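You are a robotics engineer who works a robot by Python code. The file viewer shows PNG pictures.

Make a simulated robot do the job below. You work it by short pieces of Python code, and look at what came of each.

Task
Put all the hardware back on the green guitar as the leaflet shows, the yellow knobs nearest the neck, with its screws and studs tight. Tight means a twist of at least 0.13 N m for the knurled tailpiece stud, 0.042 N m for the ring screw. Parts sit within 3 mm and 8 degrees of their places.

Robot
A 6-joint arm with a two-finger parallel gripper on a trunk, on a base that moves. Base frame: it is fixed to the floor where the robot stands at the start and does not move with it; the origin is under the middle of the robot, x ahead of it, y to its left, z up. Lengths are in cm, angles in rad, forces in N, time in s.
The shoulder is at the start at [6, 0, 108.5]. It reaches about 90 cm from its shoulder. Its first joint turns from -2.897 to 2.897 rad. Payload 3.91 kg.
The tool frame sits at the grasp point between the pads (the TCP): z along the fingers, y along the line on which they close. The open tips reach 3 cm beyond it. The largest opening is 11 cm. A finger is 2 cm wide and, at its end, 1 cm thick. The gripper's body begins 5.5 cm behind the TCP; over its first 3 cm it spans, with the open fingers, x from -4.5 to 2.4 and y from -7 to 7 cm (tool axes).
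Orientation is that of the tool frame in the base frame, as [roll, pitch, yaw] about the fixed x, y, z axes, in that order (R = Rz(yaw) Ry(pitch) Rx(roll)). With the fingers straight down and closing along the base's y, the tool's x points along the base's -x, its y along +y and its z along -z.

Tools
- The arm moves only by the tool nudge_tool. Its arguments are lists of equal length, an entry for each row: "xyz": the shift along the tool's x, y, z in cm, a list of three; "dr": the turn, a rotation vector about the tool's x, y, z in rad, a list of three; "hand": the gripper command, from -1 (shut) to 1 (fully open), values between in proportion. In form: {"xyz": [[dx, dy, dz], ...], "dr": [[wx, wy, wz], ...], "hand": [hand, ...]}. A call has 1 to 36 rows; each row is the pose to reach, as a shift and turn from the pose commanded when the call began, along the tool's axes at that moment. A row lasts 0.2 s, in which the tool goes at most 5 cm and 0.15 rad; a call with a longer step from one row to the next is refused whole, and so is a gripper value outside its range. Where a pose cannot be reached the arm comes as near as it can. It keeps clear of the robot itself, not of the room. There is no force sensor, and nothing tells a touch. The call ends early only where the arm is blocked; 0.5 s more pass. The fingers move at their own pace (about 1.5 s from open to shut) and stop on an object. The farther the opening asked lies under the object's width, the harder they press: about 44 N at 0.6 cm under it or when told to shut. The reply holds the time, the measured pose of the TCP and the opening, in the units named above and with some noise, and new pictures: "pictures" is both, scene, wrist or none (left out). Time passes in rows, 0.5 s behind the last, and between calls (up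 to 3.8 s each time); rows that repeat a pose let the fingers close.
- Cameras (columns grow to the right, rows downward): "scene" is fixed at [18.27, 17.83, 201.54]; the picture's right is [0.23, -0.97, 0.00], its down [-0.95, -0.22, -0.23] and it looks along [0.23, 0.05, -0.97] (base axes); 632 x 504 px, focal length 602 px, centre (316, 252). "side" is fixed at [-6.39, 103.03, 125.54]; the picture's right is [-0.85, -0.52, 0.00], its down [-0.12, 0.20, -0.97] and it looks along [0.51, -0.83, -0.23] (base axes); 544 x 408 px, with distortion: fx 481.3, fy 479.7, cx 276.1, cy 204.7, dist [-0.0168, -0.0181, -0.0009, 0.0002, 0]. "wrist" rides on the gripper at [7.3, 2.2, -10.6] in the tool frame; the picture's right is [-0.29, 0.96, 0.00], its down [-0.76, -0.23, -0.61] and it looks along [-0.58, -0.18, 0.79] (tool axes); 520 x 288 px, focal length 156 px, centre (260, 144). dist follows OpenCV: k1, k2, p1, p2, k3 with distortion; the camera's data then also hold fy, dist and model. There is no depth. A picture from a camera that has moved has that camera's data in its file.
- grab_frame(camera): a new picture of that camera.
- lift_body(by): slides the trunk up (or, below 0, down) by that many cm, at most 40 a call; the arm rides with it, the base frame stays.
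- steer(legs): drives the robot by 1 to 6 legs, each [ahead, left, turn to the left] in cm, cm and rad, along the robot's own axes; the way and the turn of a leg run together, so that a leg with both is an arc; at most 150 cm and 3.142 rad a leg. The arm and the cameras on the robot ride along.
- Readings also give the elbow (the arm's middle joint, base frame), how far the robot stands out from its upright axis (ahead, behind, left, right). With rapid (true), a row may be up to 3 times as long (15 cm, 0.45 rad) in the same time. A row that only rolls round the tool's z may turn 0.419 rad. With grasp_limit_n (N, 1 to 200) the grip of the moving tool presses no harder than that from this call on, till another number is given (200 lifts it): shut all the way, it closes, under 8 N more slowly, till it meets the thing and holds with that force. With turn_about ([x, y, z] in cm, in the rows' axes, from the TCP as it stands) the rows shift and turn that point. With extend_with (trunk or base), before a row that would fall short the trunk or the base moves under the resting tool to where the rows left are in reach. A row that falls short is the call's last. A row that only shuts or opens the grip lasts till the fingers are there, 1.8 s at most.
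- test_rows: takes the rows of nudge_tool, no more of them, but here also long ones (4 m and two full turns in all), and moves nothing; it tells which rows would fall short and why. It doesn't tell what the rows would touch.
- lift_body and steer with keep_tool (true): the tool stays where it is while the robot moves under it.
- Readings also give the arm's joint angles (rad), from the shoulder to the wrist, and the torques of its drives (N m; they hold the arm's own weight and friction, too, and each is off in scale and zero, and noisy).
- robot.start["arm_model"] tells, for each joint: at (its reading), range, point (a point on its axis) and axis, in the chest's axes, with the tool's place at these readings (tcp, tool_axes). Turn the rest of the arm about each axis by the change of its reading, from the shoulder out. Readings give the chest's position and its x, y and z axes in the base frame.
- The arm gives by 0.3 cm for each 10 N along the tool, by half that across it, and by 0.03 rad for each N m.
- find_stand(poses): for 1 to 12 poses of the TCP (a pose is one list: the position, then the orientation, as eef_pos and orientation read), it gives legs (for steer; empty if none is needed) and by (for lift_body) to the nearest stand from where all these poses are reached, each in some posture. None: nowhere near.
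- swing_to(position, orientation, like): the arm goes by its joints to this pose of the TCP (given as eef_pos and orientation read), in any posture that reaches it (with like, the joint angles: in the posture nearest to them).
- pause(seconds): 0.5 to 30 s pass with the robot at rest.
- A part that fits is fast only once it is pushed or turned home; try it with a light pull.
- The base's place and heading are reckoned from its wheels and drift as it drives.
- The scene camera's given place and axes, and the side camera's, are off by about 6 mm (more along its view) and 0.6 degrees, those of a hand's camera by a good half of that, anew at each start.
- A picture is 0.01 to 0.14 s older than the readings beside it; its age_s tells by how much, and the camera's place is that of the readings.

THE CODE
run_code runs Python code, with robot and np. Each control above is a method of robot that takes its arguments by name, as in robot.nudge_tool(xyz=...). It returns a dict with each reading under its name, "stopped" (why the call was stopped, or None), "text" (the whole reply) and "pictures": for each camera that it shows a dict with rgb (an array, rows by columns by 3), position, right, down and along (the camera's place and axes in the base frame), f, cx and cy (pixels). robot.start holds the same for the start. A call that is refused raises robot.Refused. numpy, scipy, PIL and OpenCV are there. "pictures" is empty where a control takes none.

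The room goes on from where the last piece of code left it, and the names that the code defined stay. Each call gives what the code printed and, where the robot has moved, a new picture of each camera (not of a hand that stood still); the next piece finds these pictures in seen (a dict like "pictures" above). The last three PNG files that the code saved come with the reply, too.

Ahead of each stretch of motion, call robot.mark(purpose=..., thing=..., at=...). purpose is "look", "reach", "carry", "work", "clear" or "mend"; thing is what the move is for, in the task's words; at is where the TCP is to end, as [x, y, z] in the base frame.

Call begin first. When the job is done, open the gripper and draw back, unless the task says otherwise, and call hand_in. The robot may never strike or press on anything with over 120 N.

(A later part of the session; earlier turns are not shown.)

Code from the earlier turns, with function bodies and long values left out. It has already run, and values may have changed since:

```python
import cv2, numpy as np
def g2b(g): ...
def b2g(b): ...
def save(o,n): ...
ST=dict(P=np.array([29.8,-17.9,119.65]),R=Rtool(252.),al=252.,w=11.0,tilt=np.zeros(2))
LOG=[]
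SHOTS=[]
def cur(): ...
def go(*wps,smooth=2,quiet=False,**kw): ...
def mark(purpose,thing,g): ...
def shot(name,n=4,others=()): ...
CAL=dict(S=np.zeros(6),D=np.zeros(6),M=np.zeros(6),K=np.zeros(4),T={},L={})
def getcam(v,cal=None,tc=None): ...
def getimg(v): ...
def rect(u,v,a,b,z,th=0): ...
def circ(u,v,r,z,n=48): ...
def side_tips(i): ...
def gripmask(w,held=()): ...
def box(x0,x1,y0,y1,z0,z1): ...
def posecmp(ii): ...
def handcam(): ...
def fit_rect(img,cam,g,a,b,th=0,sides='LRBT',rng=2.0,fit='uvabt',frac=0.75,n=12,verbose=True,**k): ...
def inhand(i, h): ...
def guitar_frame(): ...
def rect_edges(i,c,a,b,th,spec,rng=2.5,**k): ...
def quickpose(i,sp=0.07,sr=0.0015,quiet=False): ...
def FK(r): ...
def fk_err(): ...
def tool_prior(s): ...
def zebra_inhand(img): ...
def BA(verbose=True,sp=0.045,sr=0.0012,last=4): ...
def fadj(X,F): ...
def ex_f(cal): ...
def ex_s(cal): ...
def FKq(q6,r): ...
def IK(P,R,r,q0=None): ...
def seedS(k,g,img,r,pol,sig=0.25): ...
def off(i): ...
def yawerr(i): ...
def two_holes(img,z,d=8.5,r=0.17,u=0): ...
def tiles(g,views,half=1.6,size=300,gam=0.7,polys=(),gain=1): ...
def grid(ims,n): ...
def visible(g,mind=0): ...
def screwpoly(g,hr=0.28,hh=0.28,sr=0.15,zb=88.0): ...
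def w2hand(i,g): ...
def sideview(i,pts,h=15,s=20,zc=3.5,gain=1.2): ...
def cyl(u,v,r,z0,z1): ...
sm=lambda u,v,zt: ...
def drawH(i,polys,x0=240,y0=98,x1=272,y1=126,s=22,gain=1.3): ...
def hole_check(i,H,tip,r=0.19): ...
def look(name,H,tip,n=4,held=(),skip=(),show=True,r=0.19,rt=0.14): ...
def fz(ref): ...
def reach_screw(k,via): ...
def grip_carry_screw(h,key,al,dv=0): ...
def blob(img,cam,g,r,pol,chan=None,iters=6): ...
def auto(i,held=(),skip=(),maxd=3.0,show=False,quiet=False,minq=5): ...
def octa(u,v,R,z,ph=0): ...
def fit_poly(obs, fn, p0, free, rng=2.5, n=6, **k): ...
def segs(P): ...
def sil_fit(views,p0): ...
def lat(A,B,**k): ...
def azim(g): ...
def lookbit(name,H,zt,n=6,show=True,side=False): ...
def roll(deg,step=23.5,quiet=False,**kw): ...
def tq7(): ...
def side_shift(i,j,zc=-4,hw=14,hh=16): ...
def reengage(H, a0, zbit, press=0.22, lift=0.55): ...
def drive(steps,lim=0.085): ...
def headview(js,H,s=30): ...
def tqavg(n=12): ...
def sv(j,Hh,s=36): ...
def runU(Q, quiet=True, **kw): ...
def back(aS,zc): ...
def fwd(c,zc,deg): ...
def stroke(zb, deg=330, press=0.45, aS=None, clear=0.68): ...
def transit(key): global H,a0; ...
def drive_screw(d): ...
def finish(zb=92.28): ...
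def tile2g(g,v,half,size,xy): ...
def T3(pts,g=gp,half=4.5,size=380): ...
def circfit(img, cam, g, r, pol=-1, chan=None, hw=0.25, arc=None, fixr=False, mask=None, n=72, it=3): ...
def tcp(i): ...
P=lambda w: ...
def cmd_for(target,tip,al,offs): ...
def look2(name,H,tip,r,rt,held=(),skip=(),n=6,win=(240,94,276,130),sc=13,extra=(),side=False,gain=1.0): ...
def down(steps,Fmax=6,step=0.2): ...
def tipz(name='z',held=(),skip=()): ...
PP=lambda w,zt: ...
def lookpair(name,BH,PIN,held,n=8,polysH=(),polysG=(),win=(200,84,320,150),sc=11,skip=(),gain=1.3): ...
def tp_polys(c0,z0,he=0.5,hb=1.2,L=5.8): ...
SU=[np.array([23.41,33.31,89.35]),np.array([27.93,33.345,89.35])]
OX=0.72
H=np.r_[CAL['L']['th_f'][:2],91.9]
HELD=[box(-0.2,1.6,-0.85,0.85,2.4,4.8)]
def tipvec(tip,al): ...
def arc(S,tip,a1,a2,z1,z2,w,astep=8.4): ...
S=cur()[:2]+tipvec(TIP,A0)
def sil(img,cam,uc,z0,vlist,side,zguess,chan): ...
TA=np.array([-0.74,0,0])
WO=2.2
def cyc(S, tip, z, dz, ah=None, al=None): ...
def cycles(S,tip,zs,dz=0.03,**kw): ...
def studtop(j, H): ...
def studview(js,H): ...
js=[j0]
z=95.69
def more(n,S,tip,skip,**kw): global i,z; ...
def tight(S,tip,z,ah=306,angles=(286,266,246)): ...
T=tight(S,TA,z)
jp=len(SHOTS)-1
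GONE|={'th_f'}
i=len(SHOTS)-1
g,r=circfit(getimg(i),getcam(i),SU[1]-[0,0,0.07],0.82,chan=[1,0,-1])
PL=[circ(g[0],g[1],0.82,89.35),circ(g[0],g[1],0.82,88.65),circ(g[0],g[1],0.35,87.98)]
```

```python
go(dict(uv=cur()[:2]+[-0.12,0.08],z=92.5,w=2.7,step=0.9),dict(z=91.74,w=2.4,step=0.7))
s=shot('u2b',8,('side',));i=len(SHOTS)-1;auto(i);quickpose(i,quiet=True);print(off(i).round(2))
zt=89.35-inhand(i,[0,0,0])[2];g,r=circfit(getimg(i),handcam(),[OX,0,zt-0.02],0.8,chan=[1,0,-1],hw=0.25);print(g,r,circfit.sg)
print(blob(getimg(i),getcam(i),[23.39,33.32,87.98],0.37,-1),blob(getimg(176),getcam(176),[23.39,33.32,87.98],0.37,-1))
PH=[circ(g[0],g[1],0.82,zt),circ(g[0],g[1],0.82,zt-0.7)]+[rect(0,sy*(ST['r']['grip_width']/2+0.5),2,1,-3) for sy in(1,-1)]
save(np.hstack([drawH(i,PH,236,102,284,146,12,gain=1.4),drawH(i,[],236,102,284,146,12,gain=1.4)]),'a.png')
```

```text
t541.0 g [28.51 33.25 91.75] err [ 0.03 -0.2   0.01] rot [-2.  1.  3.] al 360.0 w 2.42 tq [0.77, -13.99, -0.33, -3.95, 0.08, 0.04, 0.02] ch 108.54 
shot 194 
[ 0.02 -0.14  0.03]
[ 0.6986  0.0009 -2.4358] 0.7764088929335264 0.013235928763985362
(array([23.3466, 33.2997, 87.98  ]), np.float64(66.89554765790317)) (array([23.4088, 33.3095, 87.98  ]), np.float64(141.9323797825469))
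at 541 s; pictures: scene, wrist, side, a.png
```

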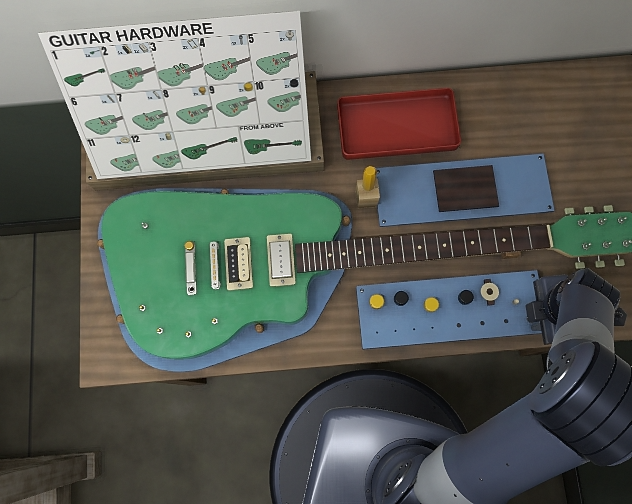

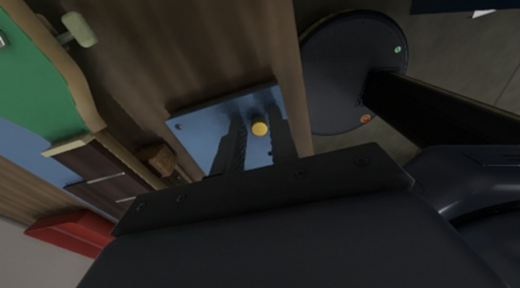

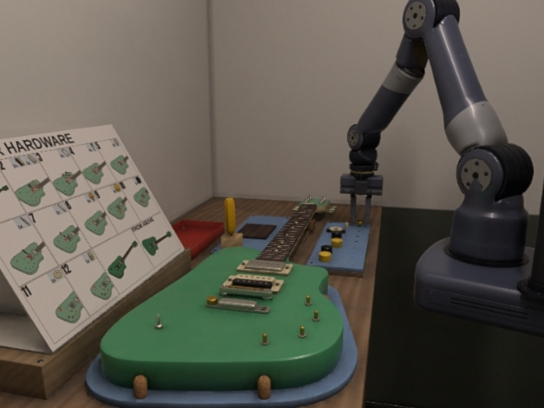

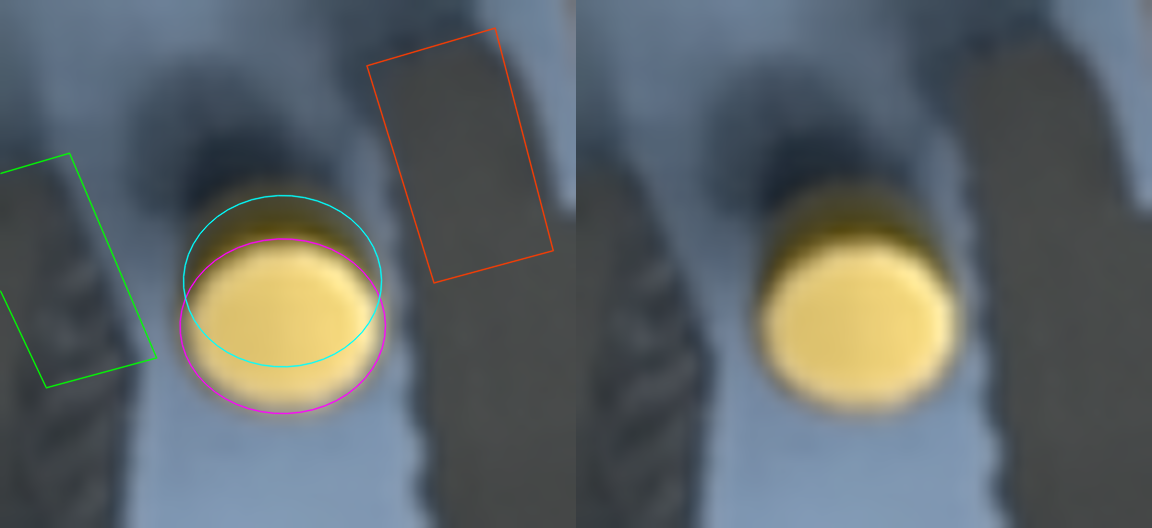

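```python
go(dict(w=0),smooth=1)
H=np.r_[CAL['L']['th_n'][:2],91.9]
mark('carry','tailpiece stud',[H[0],H[1],95.5])
go(dict(d=(0,0,0.6),step=0.3),dict(d=(0,0,3.6),step=1.2))
s=shot('u2c',24,('side',));i=len(SHOTS)-1
print(circfit(getimg(i),handcam(),[0.64,0,-2.36],0.78,chan=[1,0,-1],hw=0.2,arc=(-110,70)),circfit(getimg(176),handcam(),[-0.75,0,-2.39],0.78,chan=[1,0,-1],hw=0.2,arc=(-110,70)))
PH=lambda g,dz:[circ(g[0],g[1],0.82,-2.33+dz),circ(g[0],g[1],0.82,-3.13+dz),circ(g[0],g[1],0.31,-4.72+dz)]
save(np.vstack([np.hstack([drawH(i,PH([0.64,0],0),240,104,276,140,13,gain=1.4),drawH(i,[],240,104,276,140,13,gain=1.4)]),np.hstack([drawH(176,PH([-0.75,0],-0.03),238,92,274,128,13,gain=1.2),drawH(176,[],238,92,274,128,13,gain=1.2)])]),'a.png')
```

```text
t541.6 g [28.52 33.28 91.8 ] err [ 0.04 -0.17  0.06] rot [-3.  1.  3.] al 360.0 w 1.50 tq [0.73, -14.0, -0.41, -4.23, 0.06, -0.04, 0.04] ch 108.54 
t543.3 g [28.54 33.33 96.1 ] err [ 0.06 -0.12  0.16] rot [-2.  1.  3.] al 360.0 w 1.50 tq [1.36, -12.75, -0.34, -4.89, 0.15, 0.11, -0.02] ch 108.54 
(array([ 0.7287, -0.1072, -2.36  ]), np.float64(0.6336796904057533)) (array([-0.6822, -0.0196, -2.39  ]), np.float64(0.7417047616185682))
at 543 s; pictures: scene, wrist, side, a.png
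```

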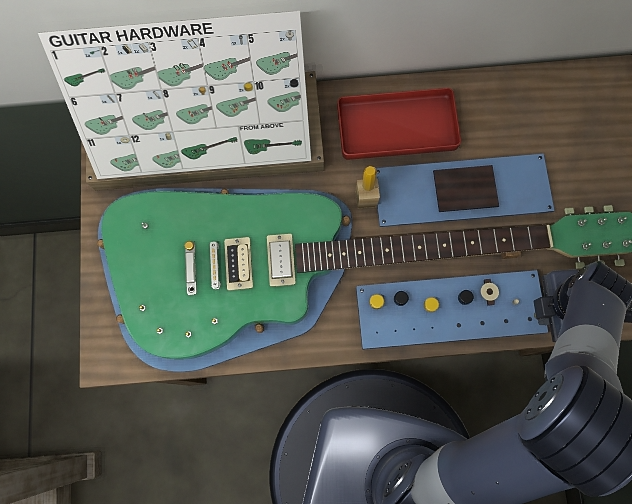

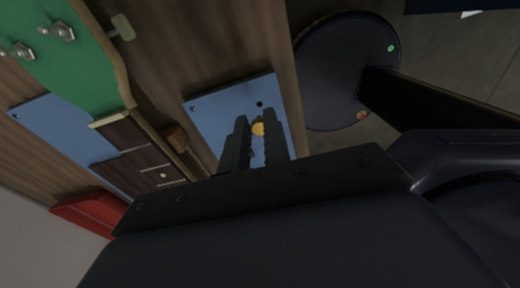

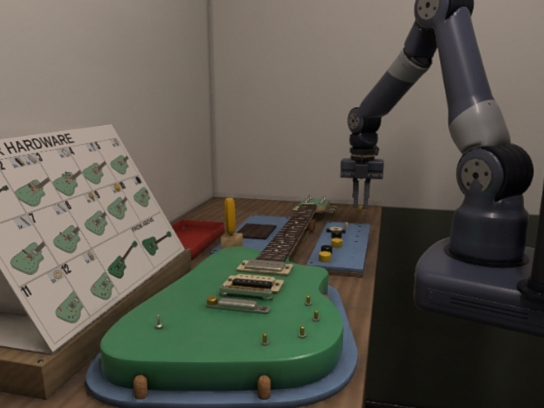

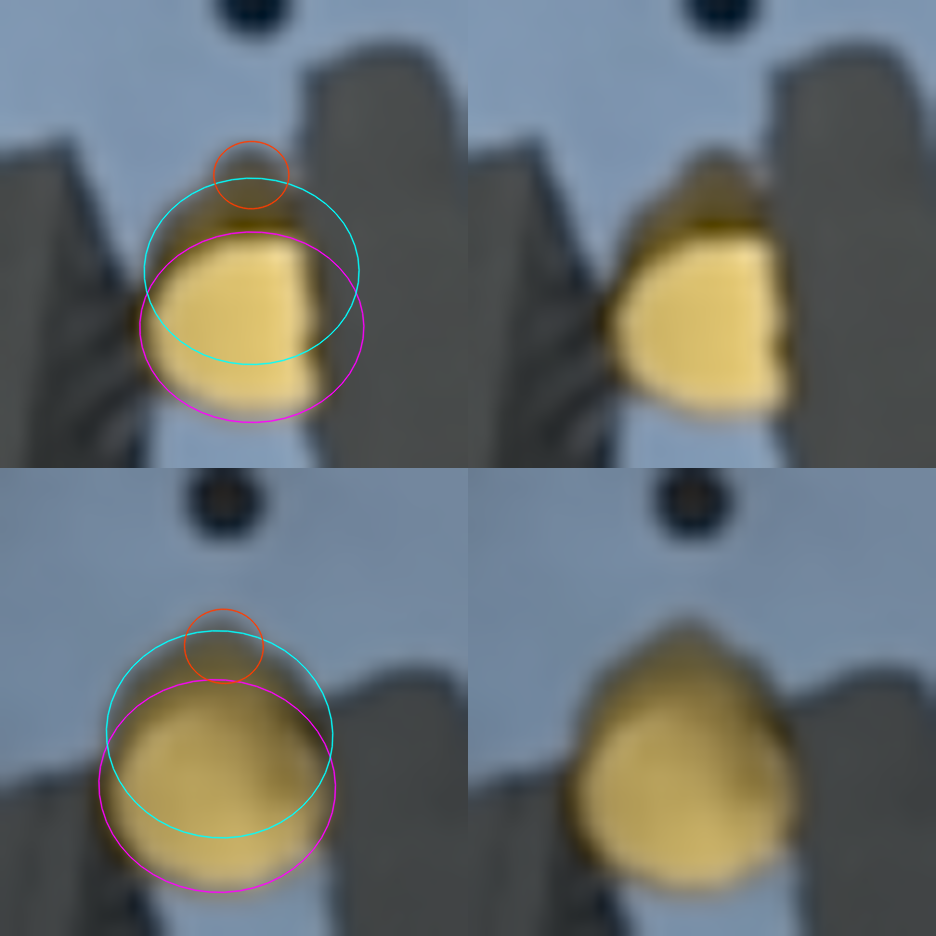

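```python
TIP=np.array([0.68,0.0,-4.72]);A0=304
q=cmd_for(H+[0,0,0.36],TIP,A0,[0.10,-0.08,0.05]);print(q)
go(dict(p=(23,34.5,99.6),al=355),dict(p=(-30.5,42.3,100),al=A0),dict(p=q+[0,0,1.4],n=2),dict(p=q,n=2))
ref=ST['r']['joint torques'][1]
HELD=[box(-1.6,0.2,-0.85,0.85,2.3,4.8)];WIN=(240,102,276,138)
i,d=look2('u2d',H,TIP,0.37,0.31,held=HELD,skip=('th_n',),side=True,win=WIN,gain=1.3)
```

```text
[-34.6709  43.1775  96.93  ]
t548.4 g [-34.55  43.17  96.93] err [ 0.12 -0.01  0.  ] rot [-3.  2.  5.] al 304.0 w 1.50 tq [0.58, -19.1, -0.37, -5.48, 0.05, -0.01, 0.07] ch 108.56 
shot 196 np0 np1 np2 np3 np4 np5 wb0 wb1 wb2 wb3 wb4 wb5 pt2 pt3
off [ 0.   -0.04  0.04] tip [-35.052  43.678  92.248] to go [ 0.101 -0.017 -0.348] F 0.0
at 548 s; pictures: scene, wrist, side, a.png
```

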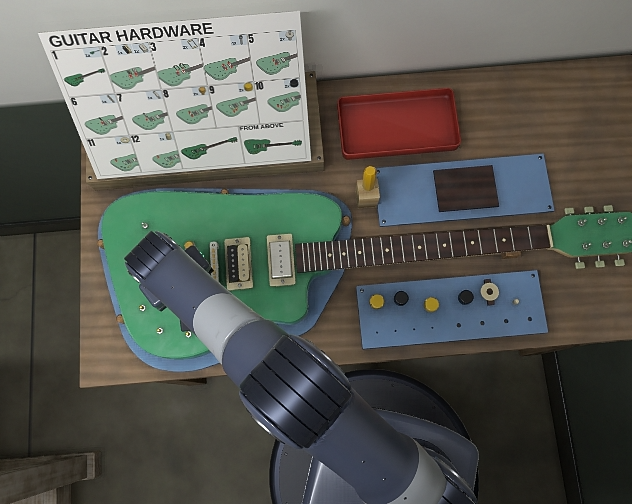

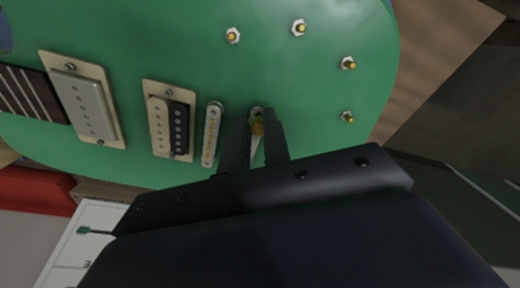

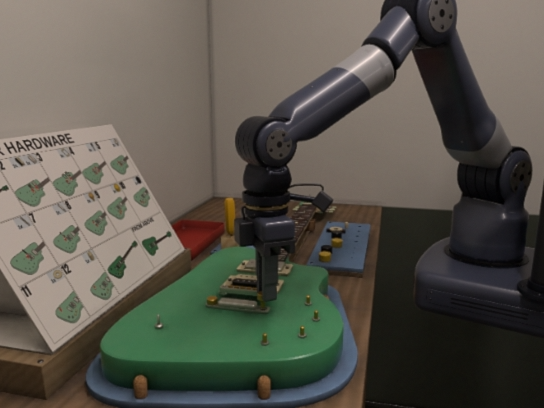

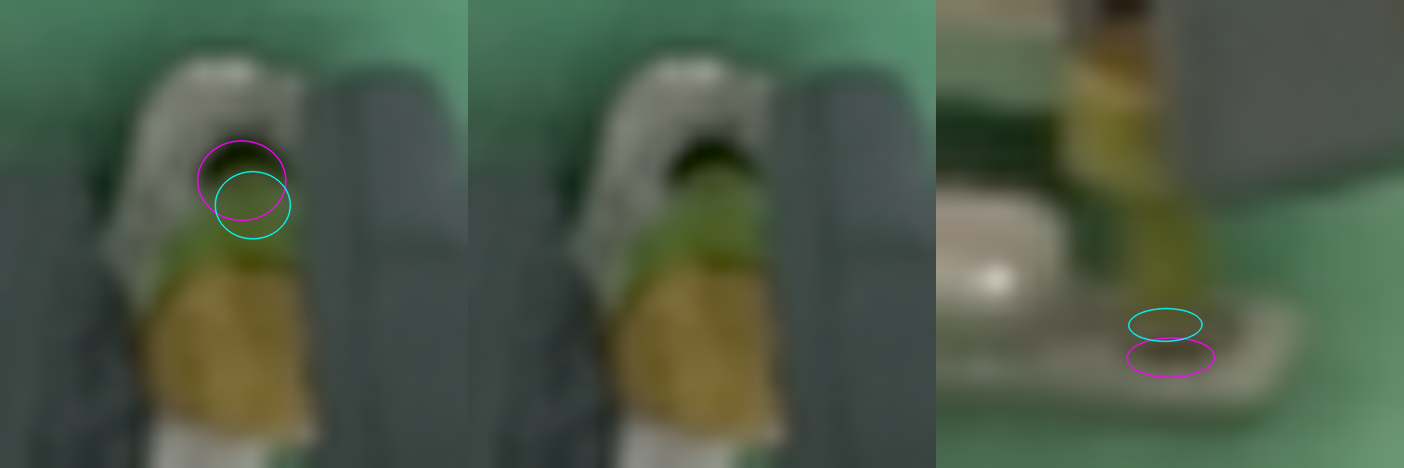

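```python
go(dict(d=(0.05,-0.01,-0.2)),smooth=1)
i,d=look2('u2e',H,TIP,0.37,0.31,held=HELD,skip=('th_n',),side=True,win=WIN,gain=1.3)
if np.hypot(*d[:2])<0.06:
    ok=down([0.38],Fmax=3.5)
    if ok: ok=down([0.55,0.3,0.15],Fmax=3.5)
    i,d=look2('u2f',H,TIP,0.37,0.31,held=HELD,skip=('th_n',),side=True,win=WIN,gain=1.3);print('fingertips',inhand(i,[0,0,-3]).round(2))
```

```text
t548.9 g [-34.59  43.12  96.72] err [ 0.03 -0.05 -0.01] rot [-3.  2.  5.] al 304.0 w 1.50 tq [1.01, -18.49, -0.38, -5.44, 0.06, -0.03, 0.01] ch 108.56 
shot 197 np0 np1 np2 np3 np4 np5 wb0 wb1 wb2 wb3 wb4 wb5 pt2 pt3
off [-0.02 -0.02  0.07] tip [-35.029  43.692  92.078] to go [ 0.078 -0.031 -0.178] F 1.2
at 549 s; pictures: scene, wrist, side, a.png
```

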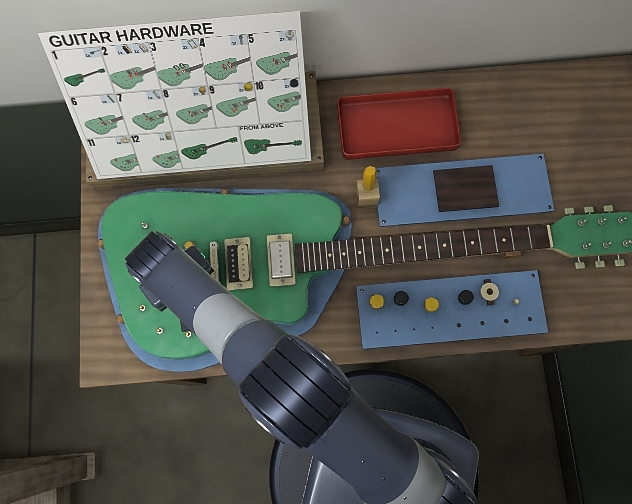

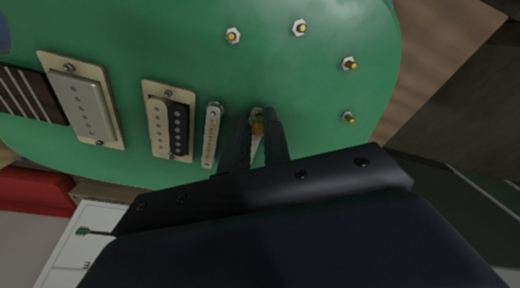

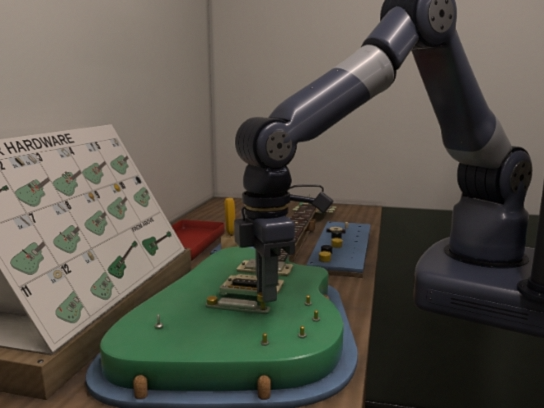

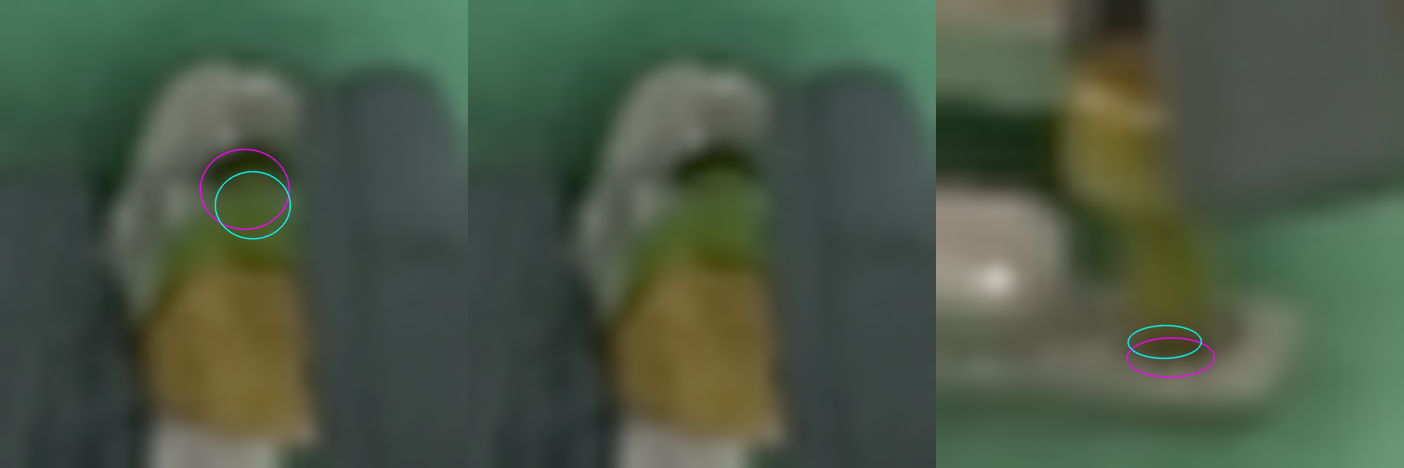

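```python
go(dict(d=(0.03,-0.015,-0.08)),dict(d=(0,0,-0.32),step=0.16),smooth=1);ok=fz(ref)<4;print('F %.1f'%fz(ref))
if ok: ok=down([0.5,0.3,0.15],Fmax=4.5)
i,d=look2('u2f',H,TIP,0.37,0.31,held=HELD,skip=('th_n',),side=True,win=WIN,gain=1.3);print('fingertips',inhand(i,[0,0,-3]).round(2))
```

```text
t549.9 g [-34.52  43.03  96.56] err [ 0.07 -0.12  0.23] rot [-1.  4.  5.] al 304.0 w 1.50 tq [0.67, -18.68, -0.31, -4.91, 0.08, 0.24, 0.05] ch 108.56 
F 0.8
cmd z 95.83 err [ 0.08 -0.12  0.05] rot [-3.  2.  5.] F 0.4 w 1.5 tq7 0.02
cmd z 95.53 err [ 0.01 -0.02  0.28] rot [-3.  2.  5.] F 5.2 w 1.49 tq7 0.01
shot 198 np0 np1 np2 np3 np4 np5 wb0 wb1 wb2 wb3 wb4 wb5 pt2 pt3
off [-0.02 -0.03  0.25] tip [-34.998  43.675  91.056] to go [ 0.047 -0.014  0.844] F 5.2
fingertips [-34.61  43.12  92.78]
at 551 s; pictures: scene, wrist, side, a.png
```

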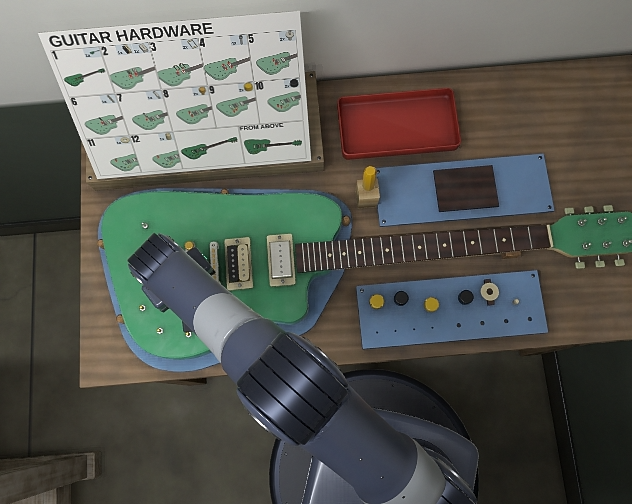

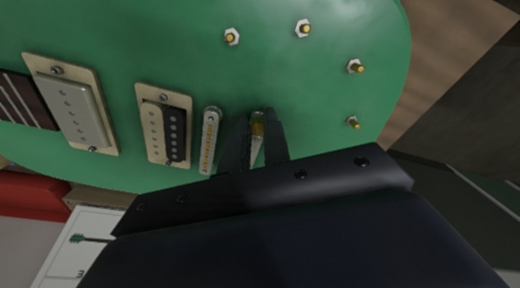

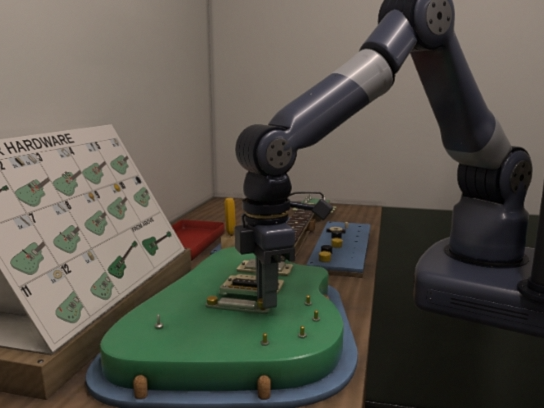

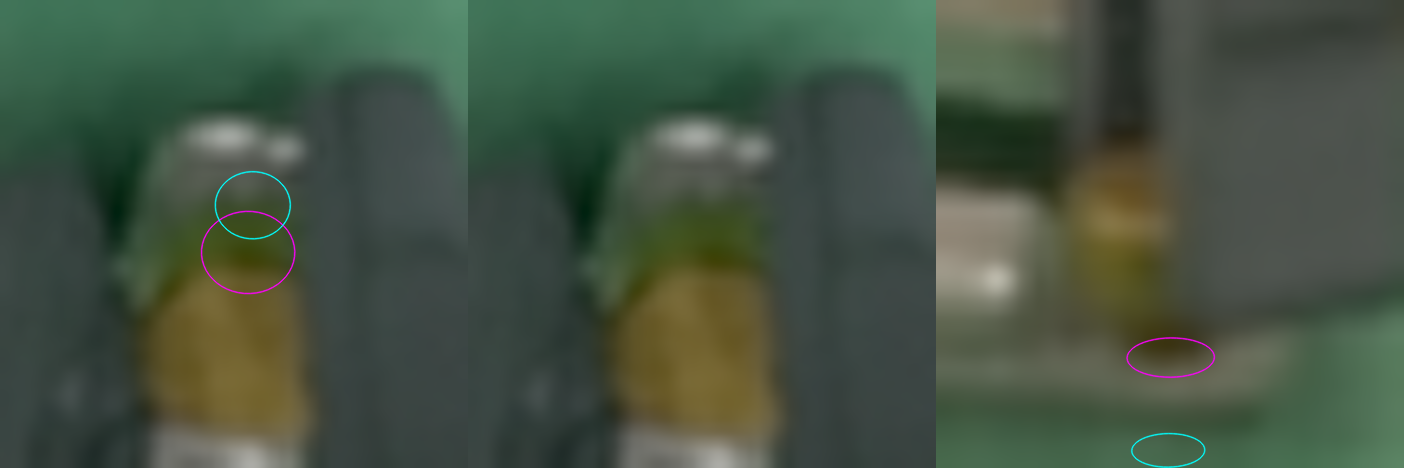

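```python
mark('work','tailpiece stud',[H[0],H[1],95.5])
T0=np.array([0.64,0,0]);S=cur()[:2]+tipvec(T0,A0);print(S,H)
runU(arc(S,T0,A0,236,95.53,95.51,0),quiet=False)
s=shot('u',6,('side',));i=len(SHOTS)-1;GONE|={'th_n'};auto(i,HELD);quickpose(i,quiet=True);print(off(i).round(2),inhand(i,[0.64,0,-3]).round(2));js=[i]
S=H[:2]-[0.06,-0.06];TA=np.array([0.74,0,0]);z=95.78
def more(n,S,tip,**kw):
    global z,i
    for _ in range(n):
        r=cycles(S,tip,[z,z-0.027],0.027,**kw);z-=0.054
        s=shot('u',6,('side',));i=len(SHOTS)-1;auto(i,HELD,quiet=True);quickpose(i,quiet=True)
        hh=w2hand(i,np.r_[H[:2],93]);g=circfit(getimg(i),handcam(),[tip[0],0,-2.36],0.76,chan=[1,-0.5,-0.5],hw=0.25,fixr=True,arc=(-200,20))[0]
        c=getcam(i);ray=c.ray(c.proj(g2b(inhand(i,g))));P=c.C[None]+np.linspace(10,18,801)[:,None]*ray;P=b2g(P);k=np.argmin(np.linalg.norm(P[:,:2]-H[:2],axis=1))
        print('   tips z %.2f'%inhand(i,[0,0,-3])[2],'axis in hand',hh[:2].round(2),'top z %.2f'%P[k,2]);js.append(i)
        if abs(tq7())>0.125 or fz(ref)>8: break
more(2,S,TA)
save(np.hstack([drawH(j,[],234,100,282,146,10,gain=1.4) for j in js[-3:]]),'a.png');save(studview(js[-3:],H),'b.png')
```

```text
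[-34.9487  43.6831] [-34.9511  43.6613  91.9   ]
t553.7 g [-35.33  43.07  95.78] err [-0.02 -0.09  0.27] rot [ 2.  3. -1.] al 236.0 w 1.49 tq [1.98, -17.11, -0.39, -3.32, -0.17, 0.49, 0.06] ch 108.57 
shot 199 pt0 pt1 lev
[0.04 0.02 0.24] [-34.92  43.7   92.75]
 t 560.6 w 1.54 tq [1.09, -19.16, -0.39, -7.07, 0.24, -0.55, -0.05] F -0.1 rot [-3. -5.  1.]
   tips z 92.81 axis in hand [0.71 0.03] top z 93.40
 t 567.7 w 1.54 tq [0.53, -21.49, -0.46, -7.63, 0.4, -0.94, -0.03] F -4.5 rot [-4. -5. -2.]
   tips z 92.77 axis in hand [0.67 0.03] top z 93.32
at 568 s; pictures: scene, wrist, side, a.png, b.png
```

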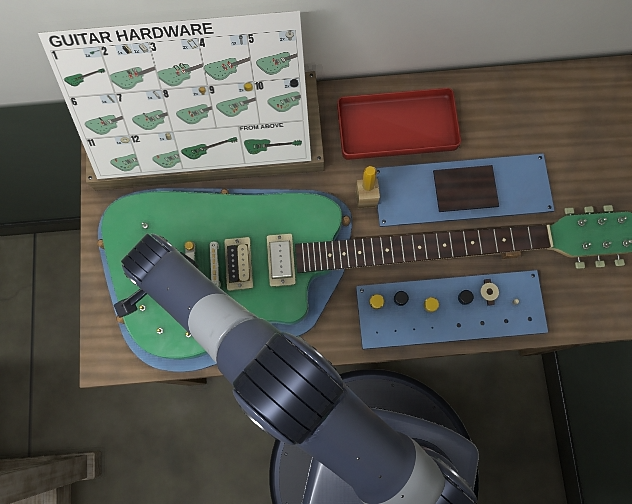

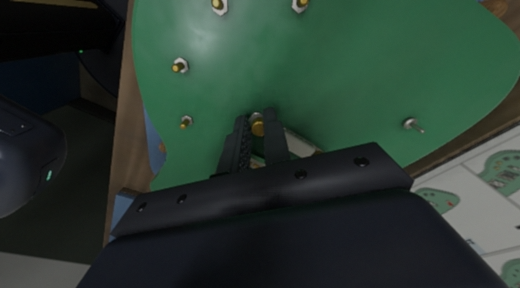

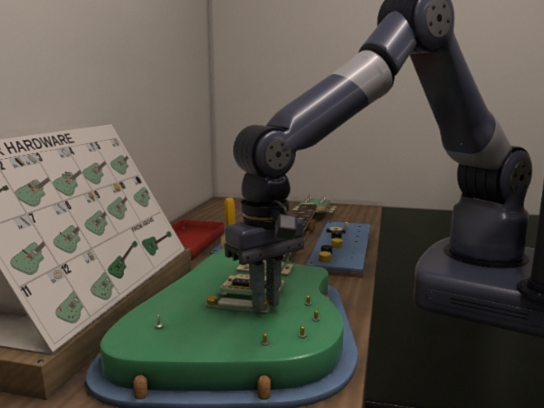

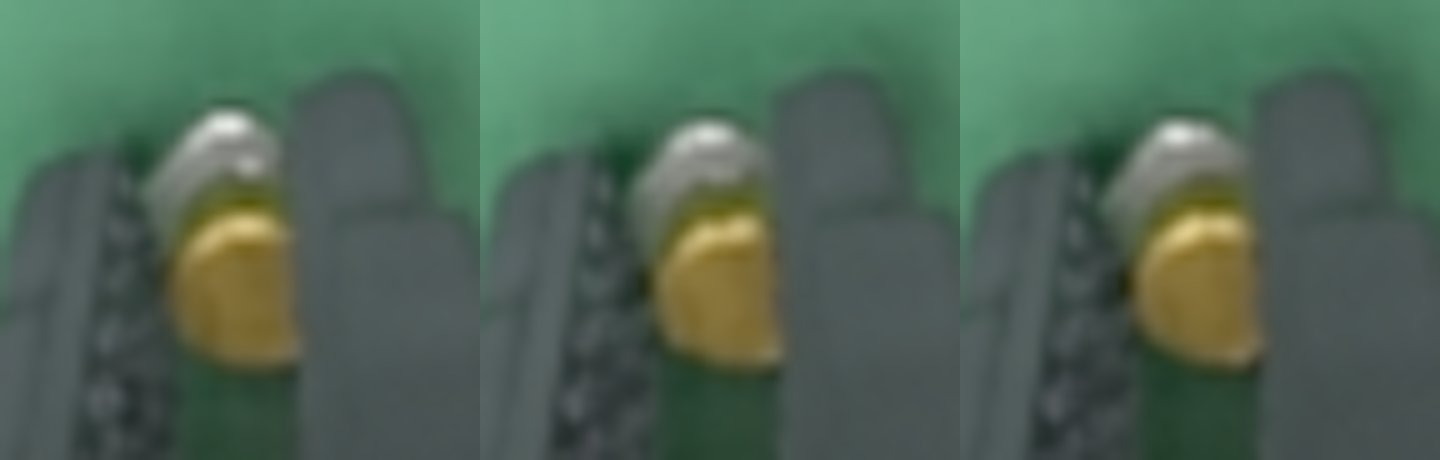

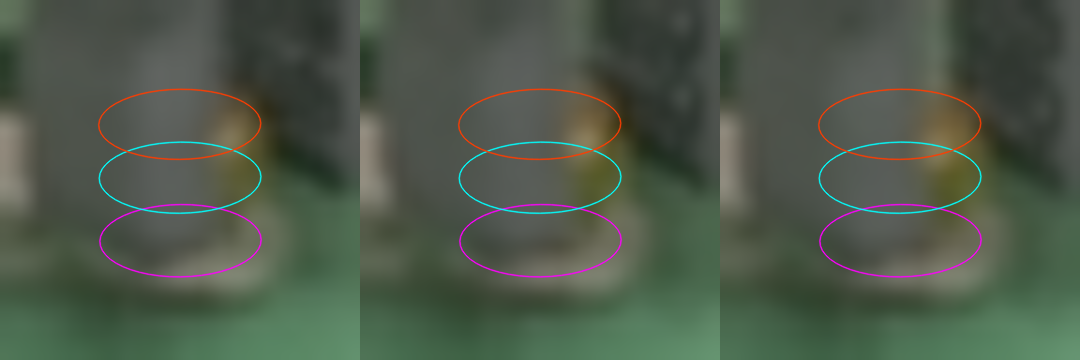

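```python
TA=np.array([0.77,0,0]);z-=0.04
more(6,S,TA)
save(np.hstack([drawH(j,[],234,100,282,146,10,gain=1.4) for j in js[-3:]]),'a.png');save(studview(js[-4:],H),'b.png')
```

```text
t 574.4 w 1.54 tq [0.14, -20.03, -0.43, -6.39, 0.15, -0.41, 0.01] F -1.8 rot [-6. -2. -3.]
   tips z 92.62 axis in hand [0.69 0.03] top z 93.28
 t 581.2 w 1.54 tq [1.05, -19.27, -0.32, -5.99, 0.15, 0.11, -0.02] F -0.3 rot [-2. -2.  3.]
   tips z 92.59 axis in hand [0.73 0.02] top z 93.25
 t 588.4 w 1.54 tq [1.31, -17.84, -0.33, -5.01, -0.01, 0.2, 0.04] F 2.4 rot [-2. -1.  3.]
   tips z 92.55 axis in hand [0.73 0.02] top z 93.22
 t 595.3 w 1.54 tq [1.61, -18.03, -0.25, -5.97, -0.15, -0.23, -0.01] F 2.0 rot [-2. -1. -4.]
   tips z 92.53 axis in hand [0.77 0.03] top z 93.19
 t 602.0 w 1.54 tq [1.94, -20.11, -0.38, -5.74, -0.37, 0.22, 0.07] F -1.9 rot [-3.  3. -2.]
   tips z 92.46 axis in hand [0.75 0.02] top z 93.14
 t 608.8 w 1.54 tq [1.36, -17.96, -0.28, -4.65, 0.06, 0.22, -0.03] F 2.2 rot [ 1.  3. -2.]
   tips z 92.42 axis in hand [0.72 0.02] top z 93.02
at 609 s; pictures: scene, wrist, side, a.png, b.png
```

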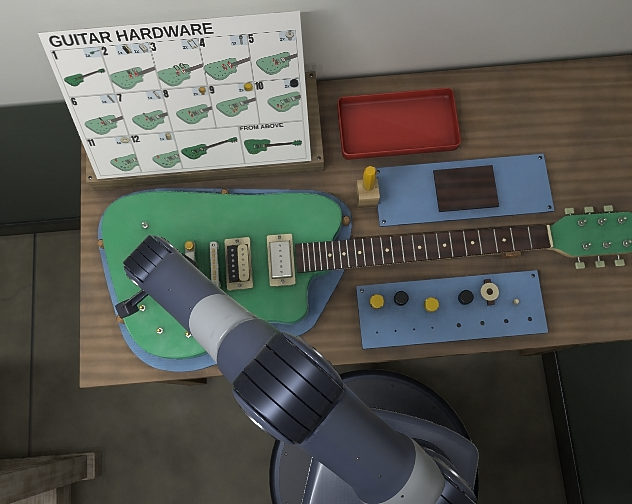

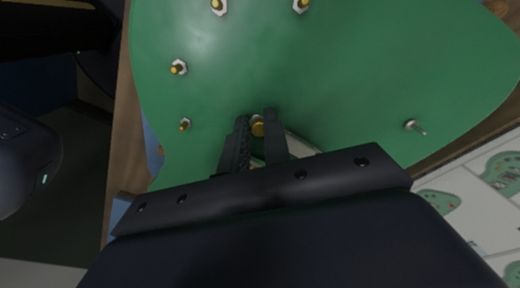

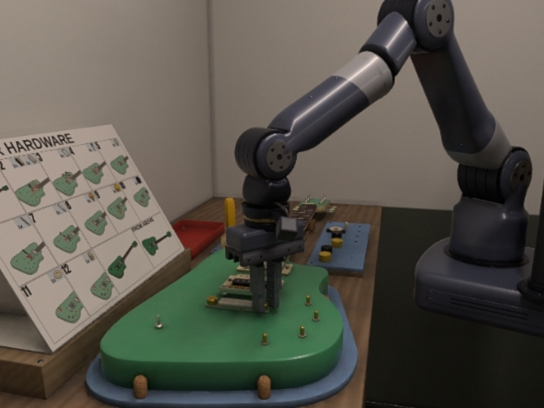

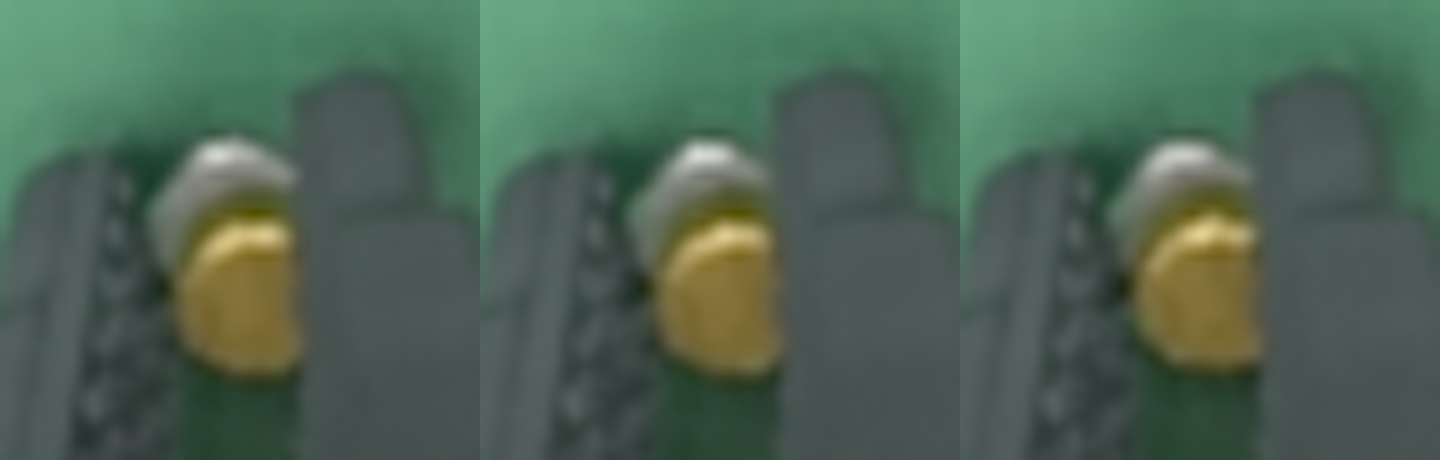

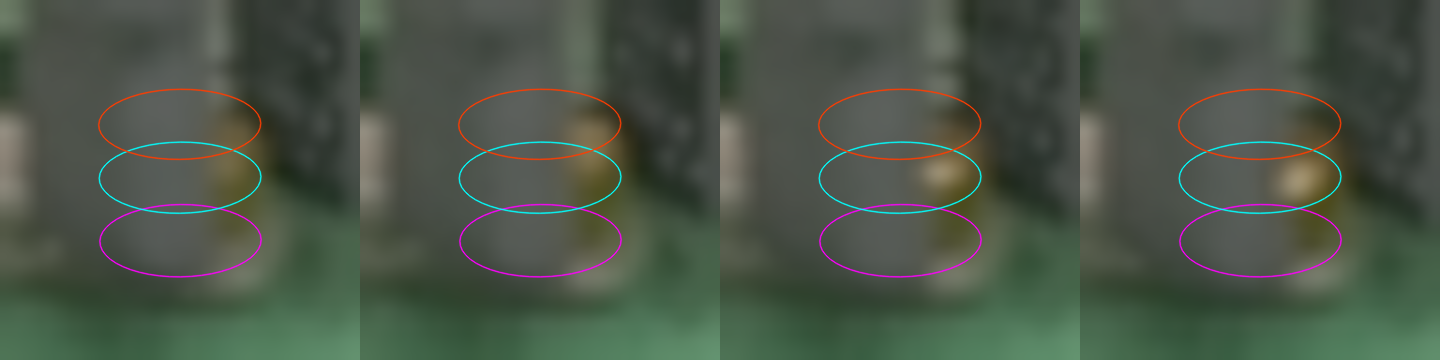

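```python
more(1,S,TA)
def tight(S,tip,z,ah=306,angles=(294,282,270,258,246,236)):
    cyc.q=None;Q=cyc(S,tip,z,0.0,ah,angles[0]);T=[];ids=[]
    for k,a in enumerate(angles):
        if k==0: runU(Q,rapid=True)
        else: runU(arc(S,tip,ST['al'],a,z,z,0))
        T.append(tq7());print(ST['al'],ST['r']['joint torques'],'w',ST['r']['grip_width']);shot('ut',6,('side',));ids.append(len(SHOTS)-1)
        if sum(t>=0.175 for t in T)>=2: break
    return T,ids
T,ids=tight(S,TA,z);print(T)
save(studview(ids[:4],H),'b.png')
```

```text
t 615.8 w 1.5 tq [1.01, -19.91, -0.39, -6.97, 0.4, -0.66, 0.2] F -1.5 rot [-5.  2.  2.]
   tips z 92.37 axis in hand [0.72 0.03] top z 92.98
294.0 [2.02, -17.02, -0.37, -5.22, 0.13, 0.32, 0.16] w 1.5
282.0 [2.73, -19.39, -0.37, -4.99, -0.2, 0.26, 0.17] w 1.54
270.0 [2.34, -18.66, -0.34, -5.33, -0.5, 0.46, 0.22] w 1.51
258.0 [1.9, -18.87, -0.36, -5.2, -0.13, 0.56, 0.19] w 1.51
[0.16, 0.17, 0.22, 0.19]
at 621 s; pictures: scene, wrist, side, b.png
```

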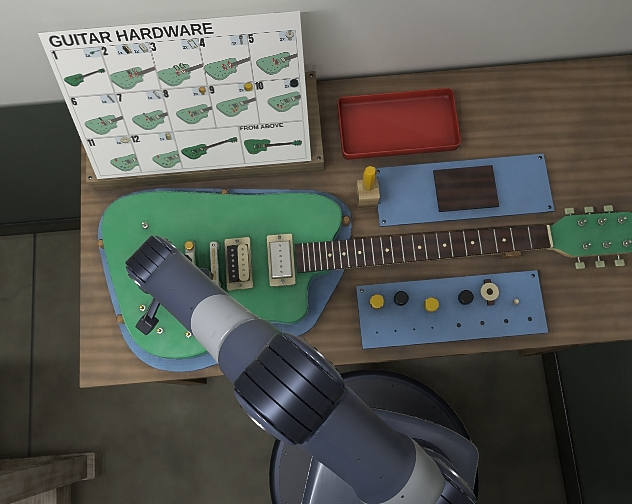

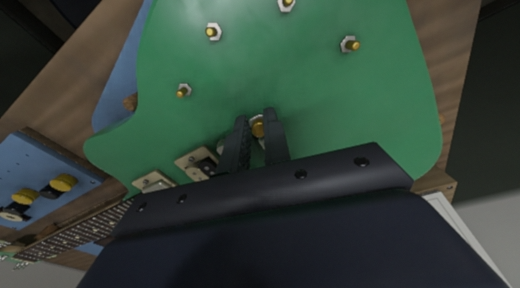

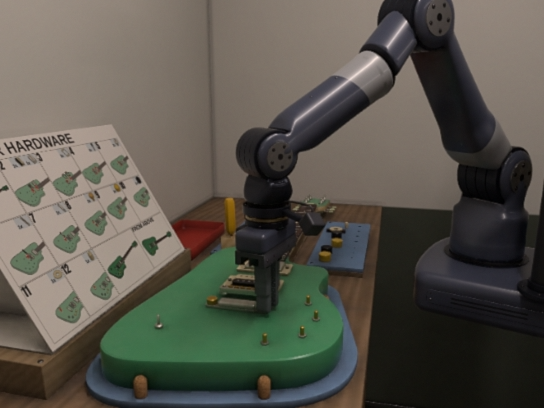

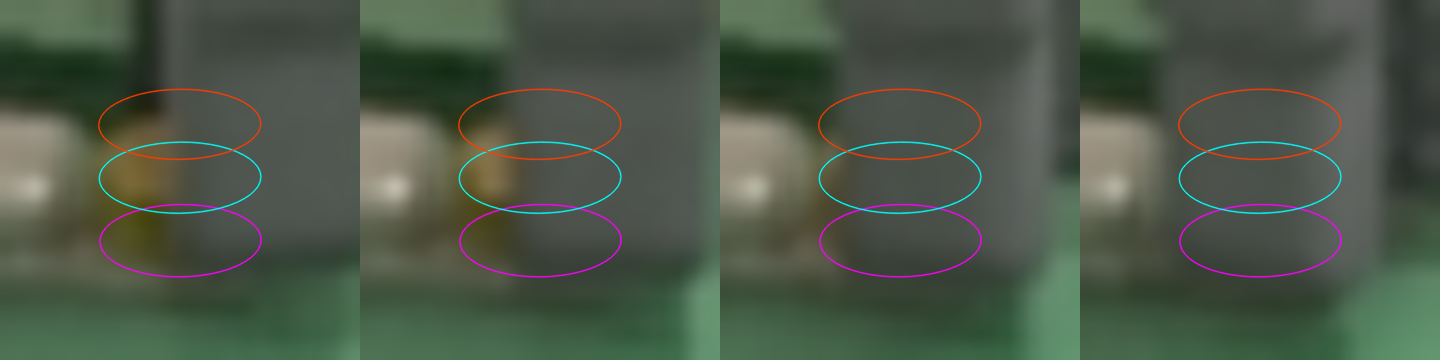

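```python
KN0={'y1':(-0.66,38.91),'y2':(9.51,37.46),'k1':(4.0,39.2),'k2':(16.2,38.5)}
rows=[]
for k,(u,v_) in KN0.items():
    g=np.array([u,v_,89.0]);vs=sorted(visible(g),key=lambda a:-a[1]);sel=[]
    for v,s_ in vs:
        C=b2g(getcam(v).C)
        if all(np.linalg.norm(C-b2g(getcam(w).C))>5 for w in sel): sel.append(v)
        if len(sel)==4: break
    print(k,sel);rows.append(np.hstack(tiles(g,sel+['S','D'],2.4,250,gain=1.3 if k[0]=='y' else 2.2,polys=[circ(u,v_,1.35,89.3),circ(u,v_,1.35,87.98)])))
save(np.vstack(rows),'a.png')
```

```text
y1 [39, 5, 11, 32]
y2 [42, 57, 19, 48]
k1 [32, 12, 35, 56]
k2 [57, 137, 26, 158]
at 621 s; pictures: a.png
```

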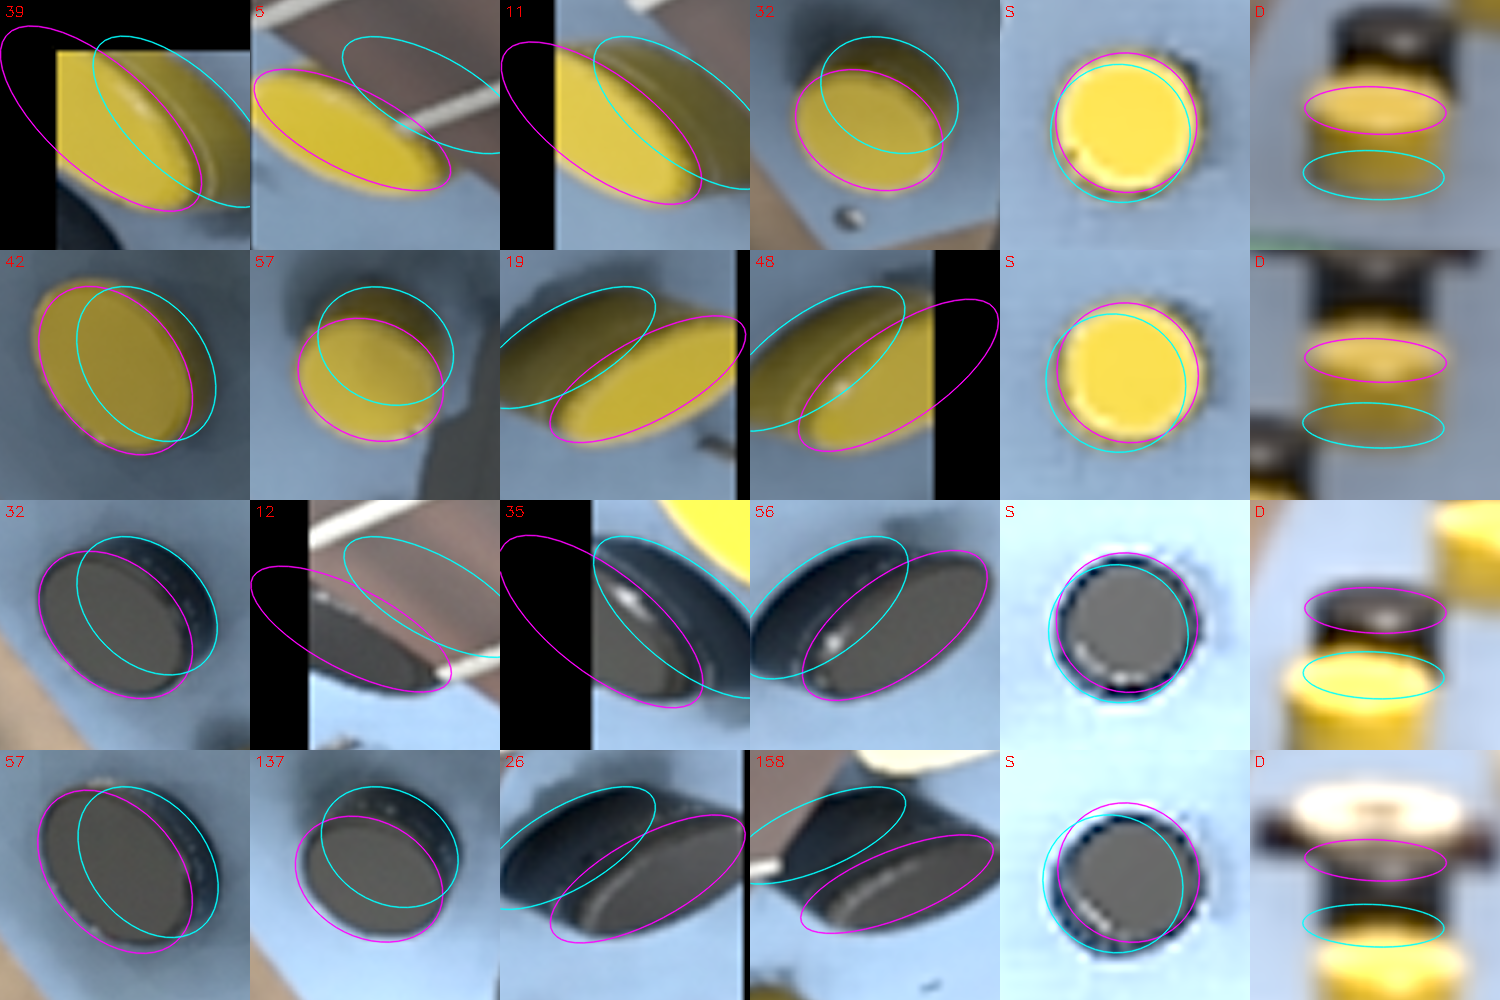

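```python
KN={'y1':np.array([-0.67,38.91,89.38]),'y2':np.array([9.53,37.46,89.38]),'k1':np.array([4.0,39.2,89.38]),'k2':np.array([16.25,38.45,89.38])}
mark('clear','tailpiece stud',[-35.1,42.9,98])
go(dict(w=WO),dict(z=96.6,step=0.7),dict(z=98.0,w=2.8,al=266,step=1.5),smooth=1,quiet=True)
s=shot('u2z',8,('side',));jp=len(SHOTS)-1;auto(jp);quickpose(jp,quiet=True)
K=KN['y1'];mark('reach','yellow knob',K+[0,0,1.9])
go(dict(p=(-31,42.5,99),al=276,w=3.3),dict(p=(-5,39.3,97.5),w=4.0,al=352),dict(p=(K[0]-0.08,K[1]+0.06,94.6),al=360,n=2),dict(z=93.3,n=1))
def knob_at(i,K,yellow):
    if yellow: g,r=circfit(getimg(i),getcam(i),K-[0,0,0.04],1.33,chan=[0.7,0.3,-1])
    else: g,r=circfit(getimg(i),getcam(i),K-[0,0,0.1],1.35,chan=[0,0.3,0.7],pol=1,arc=(70,250))
    return g,r
s=shot('y1a',8,('side','scene'));i=len(SHOTS)-1;auto(i);quickpose(i,quiet=True)
g,r=knob_at(i,K,True);print(g,r,circfit.sg,'tips',inhand(i,[0,0,-3]).round(3),'off',off(i).round(2))
PL=[circ(g[0],g[1],1.35,89.38),circ(g[0],g[1],1.35,87.98)]
save(np.hstack(tiles(g,[i],2.3,450,polys=PL,gain=1.3)+tiles(g,[i],2.3,450,gain=1.3)+[studview([jp],H)[:360].repeat(5,0)[::4].repeat(5,1)[:,::4]]),'a.png')
```

```text
shot 213 np0 np1 np2 np3 pt0 pt3
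t625.9 g [-0.61 38.69 93.51] err [ 0.14 -0.28  0.21] rot [-4.  1.  1.] al 360.0 w 3.93 tq [0.53, -11.7, -0.39, -3.85, -0.02, 0.03, 0.04] ch 108.48 
shot 214 d3 d4
[-0.683  38.8921 89.34  ] 1.3390990722187959 0.030821067831797375 tips [-0.61  38.862 90.483] off [ 0.14 -0.1   0.18]
at 626 s; pictures: scene, wrist, side, a.png
```

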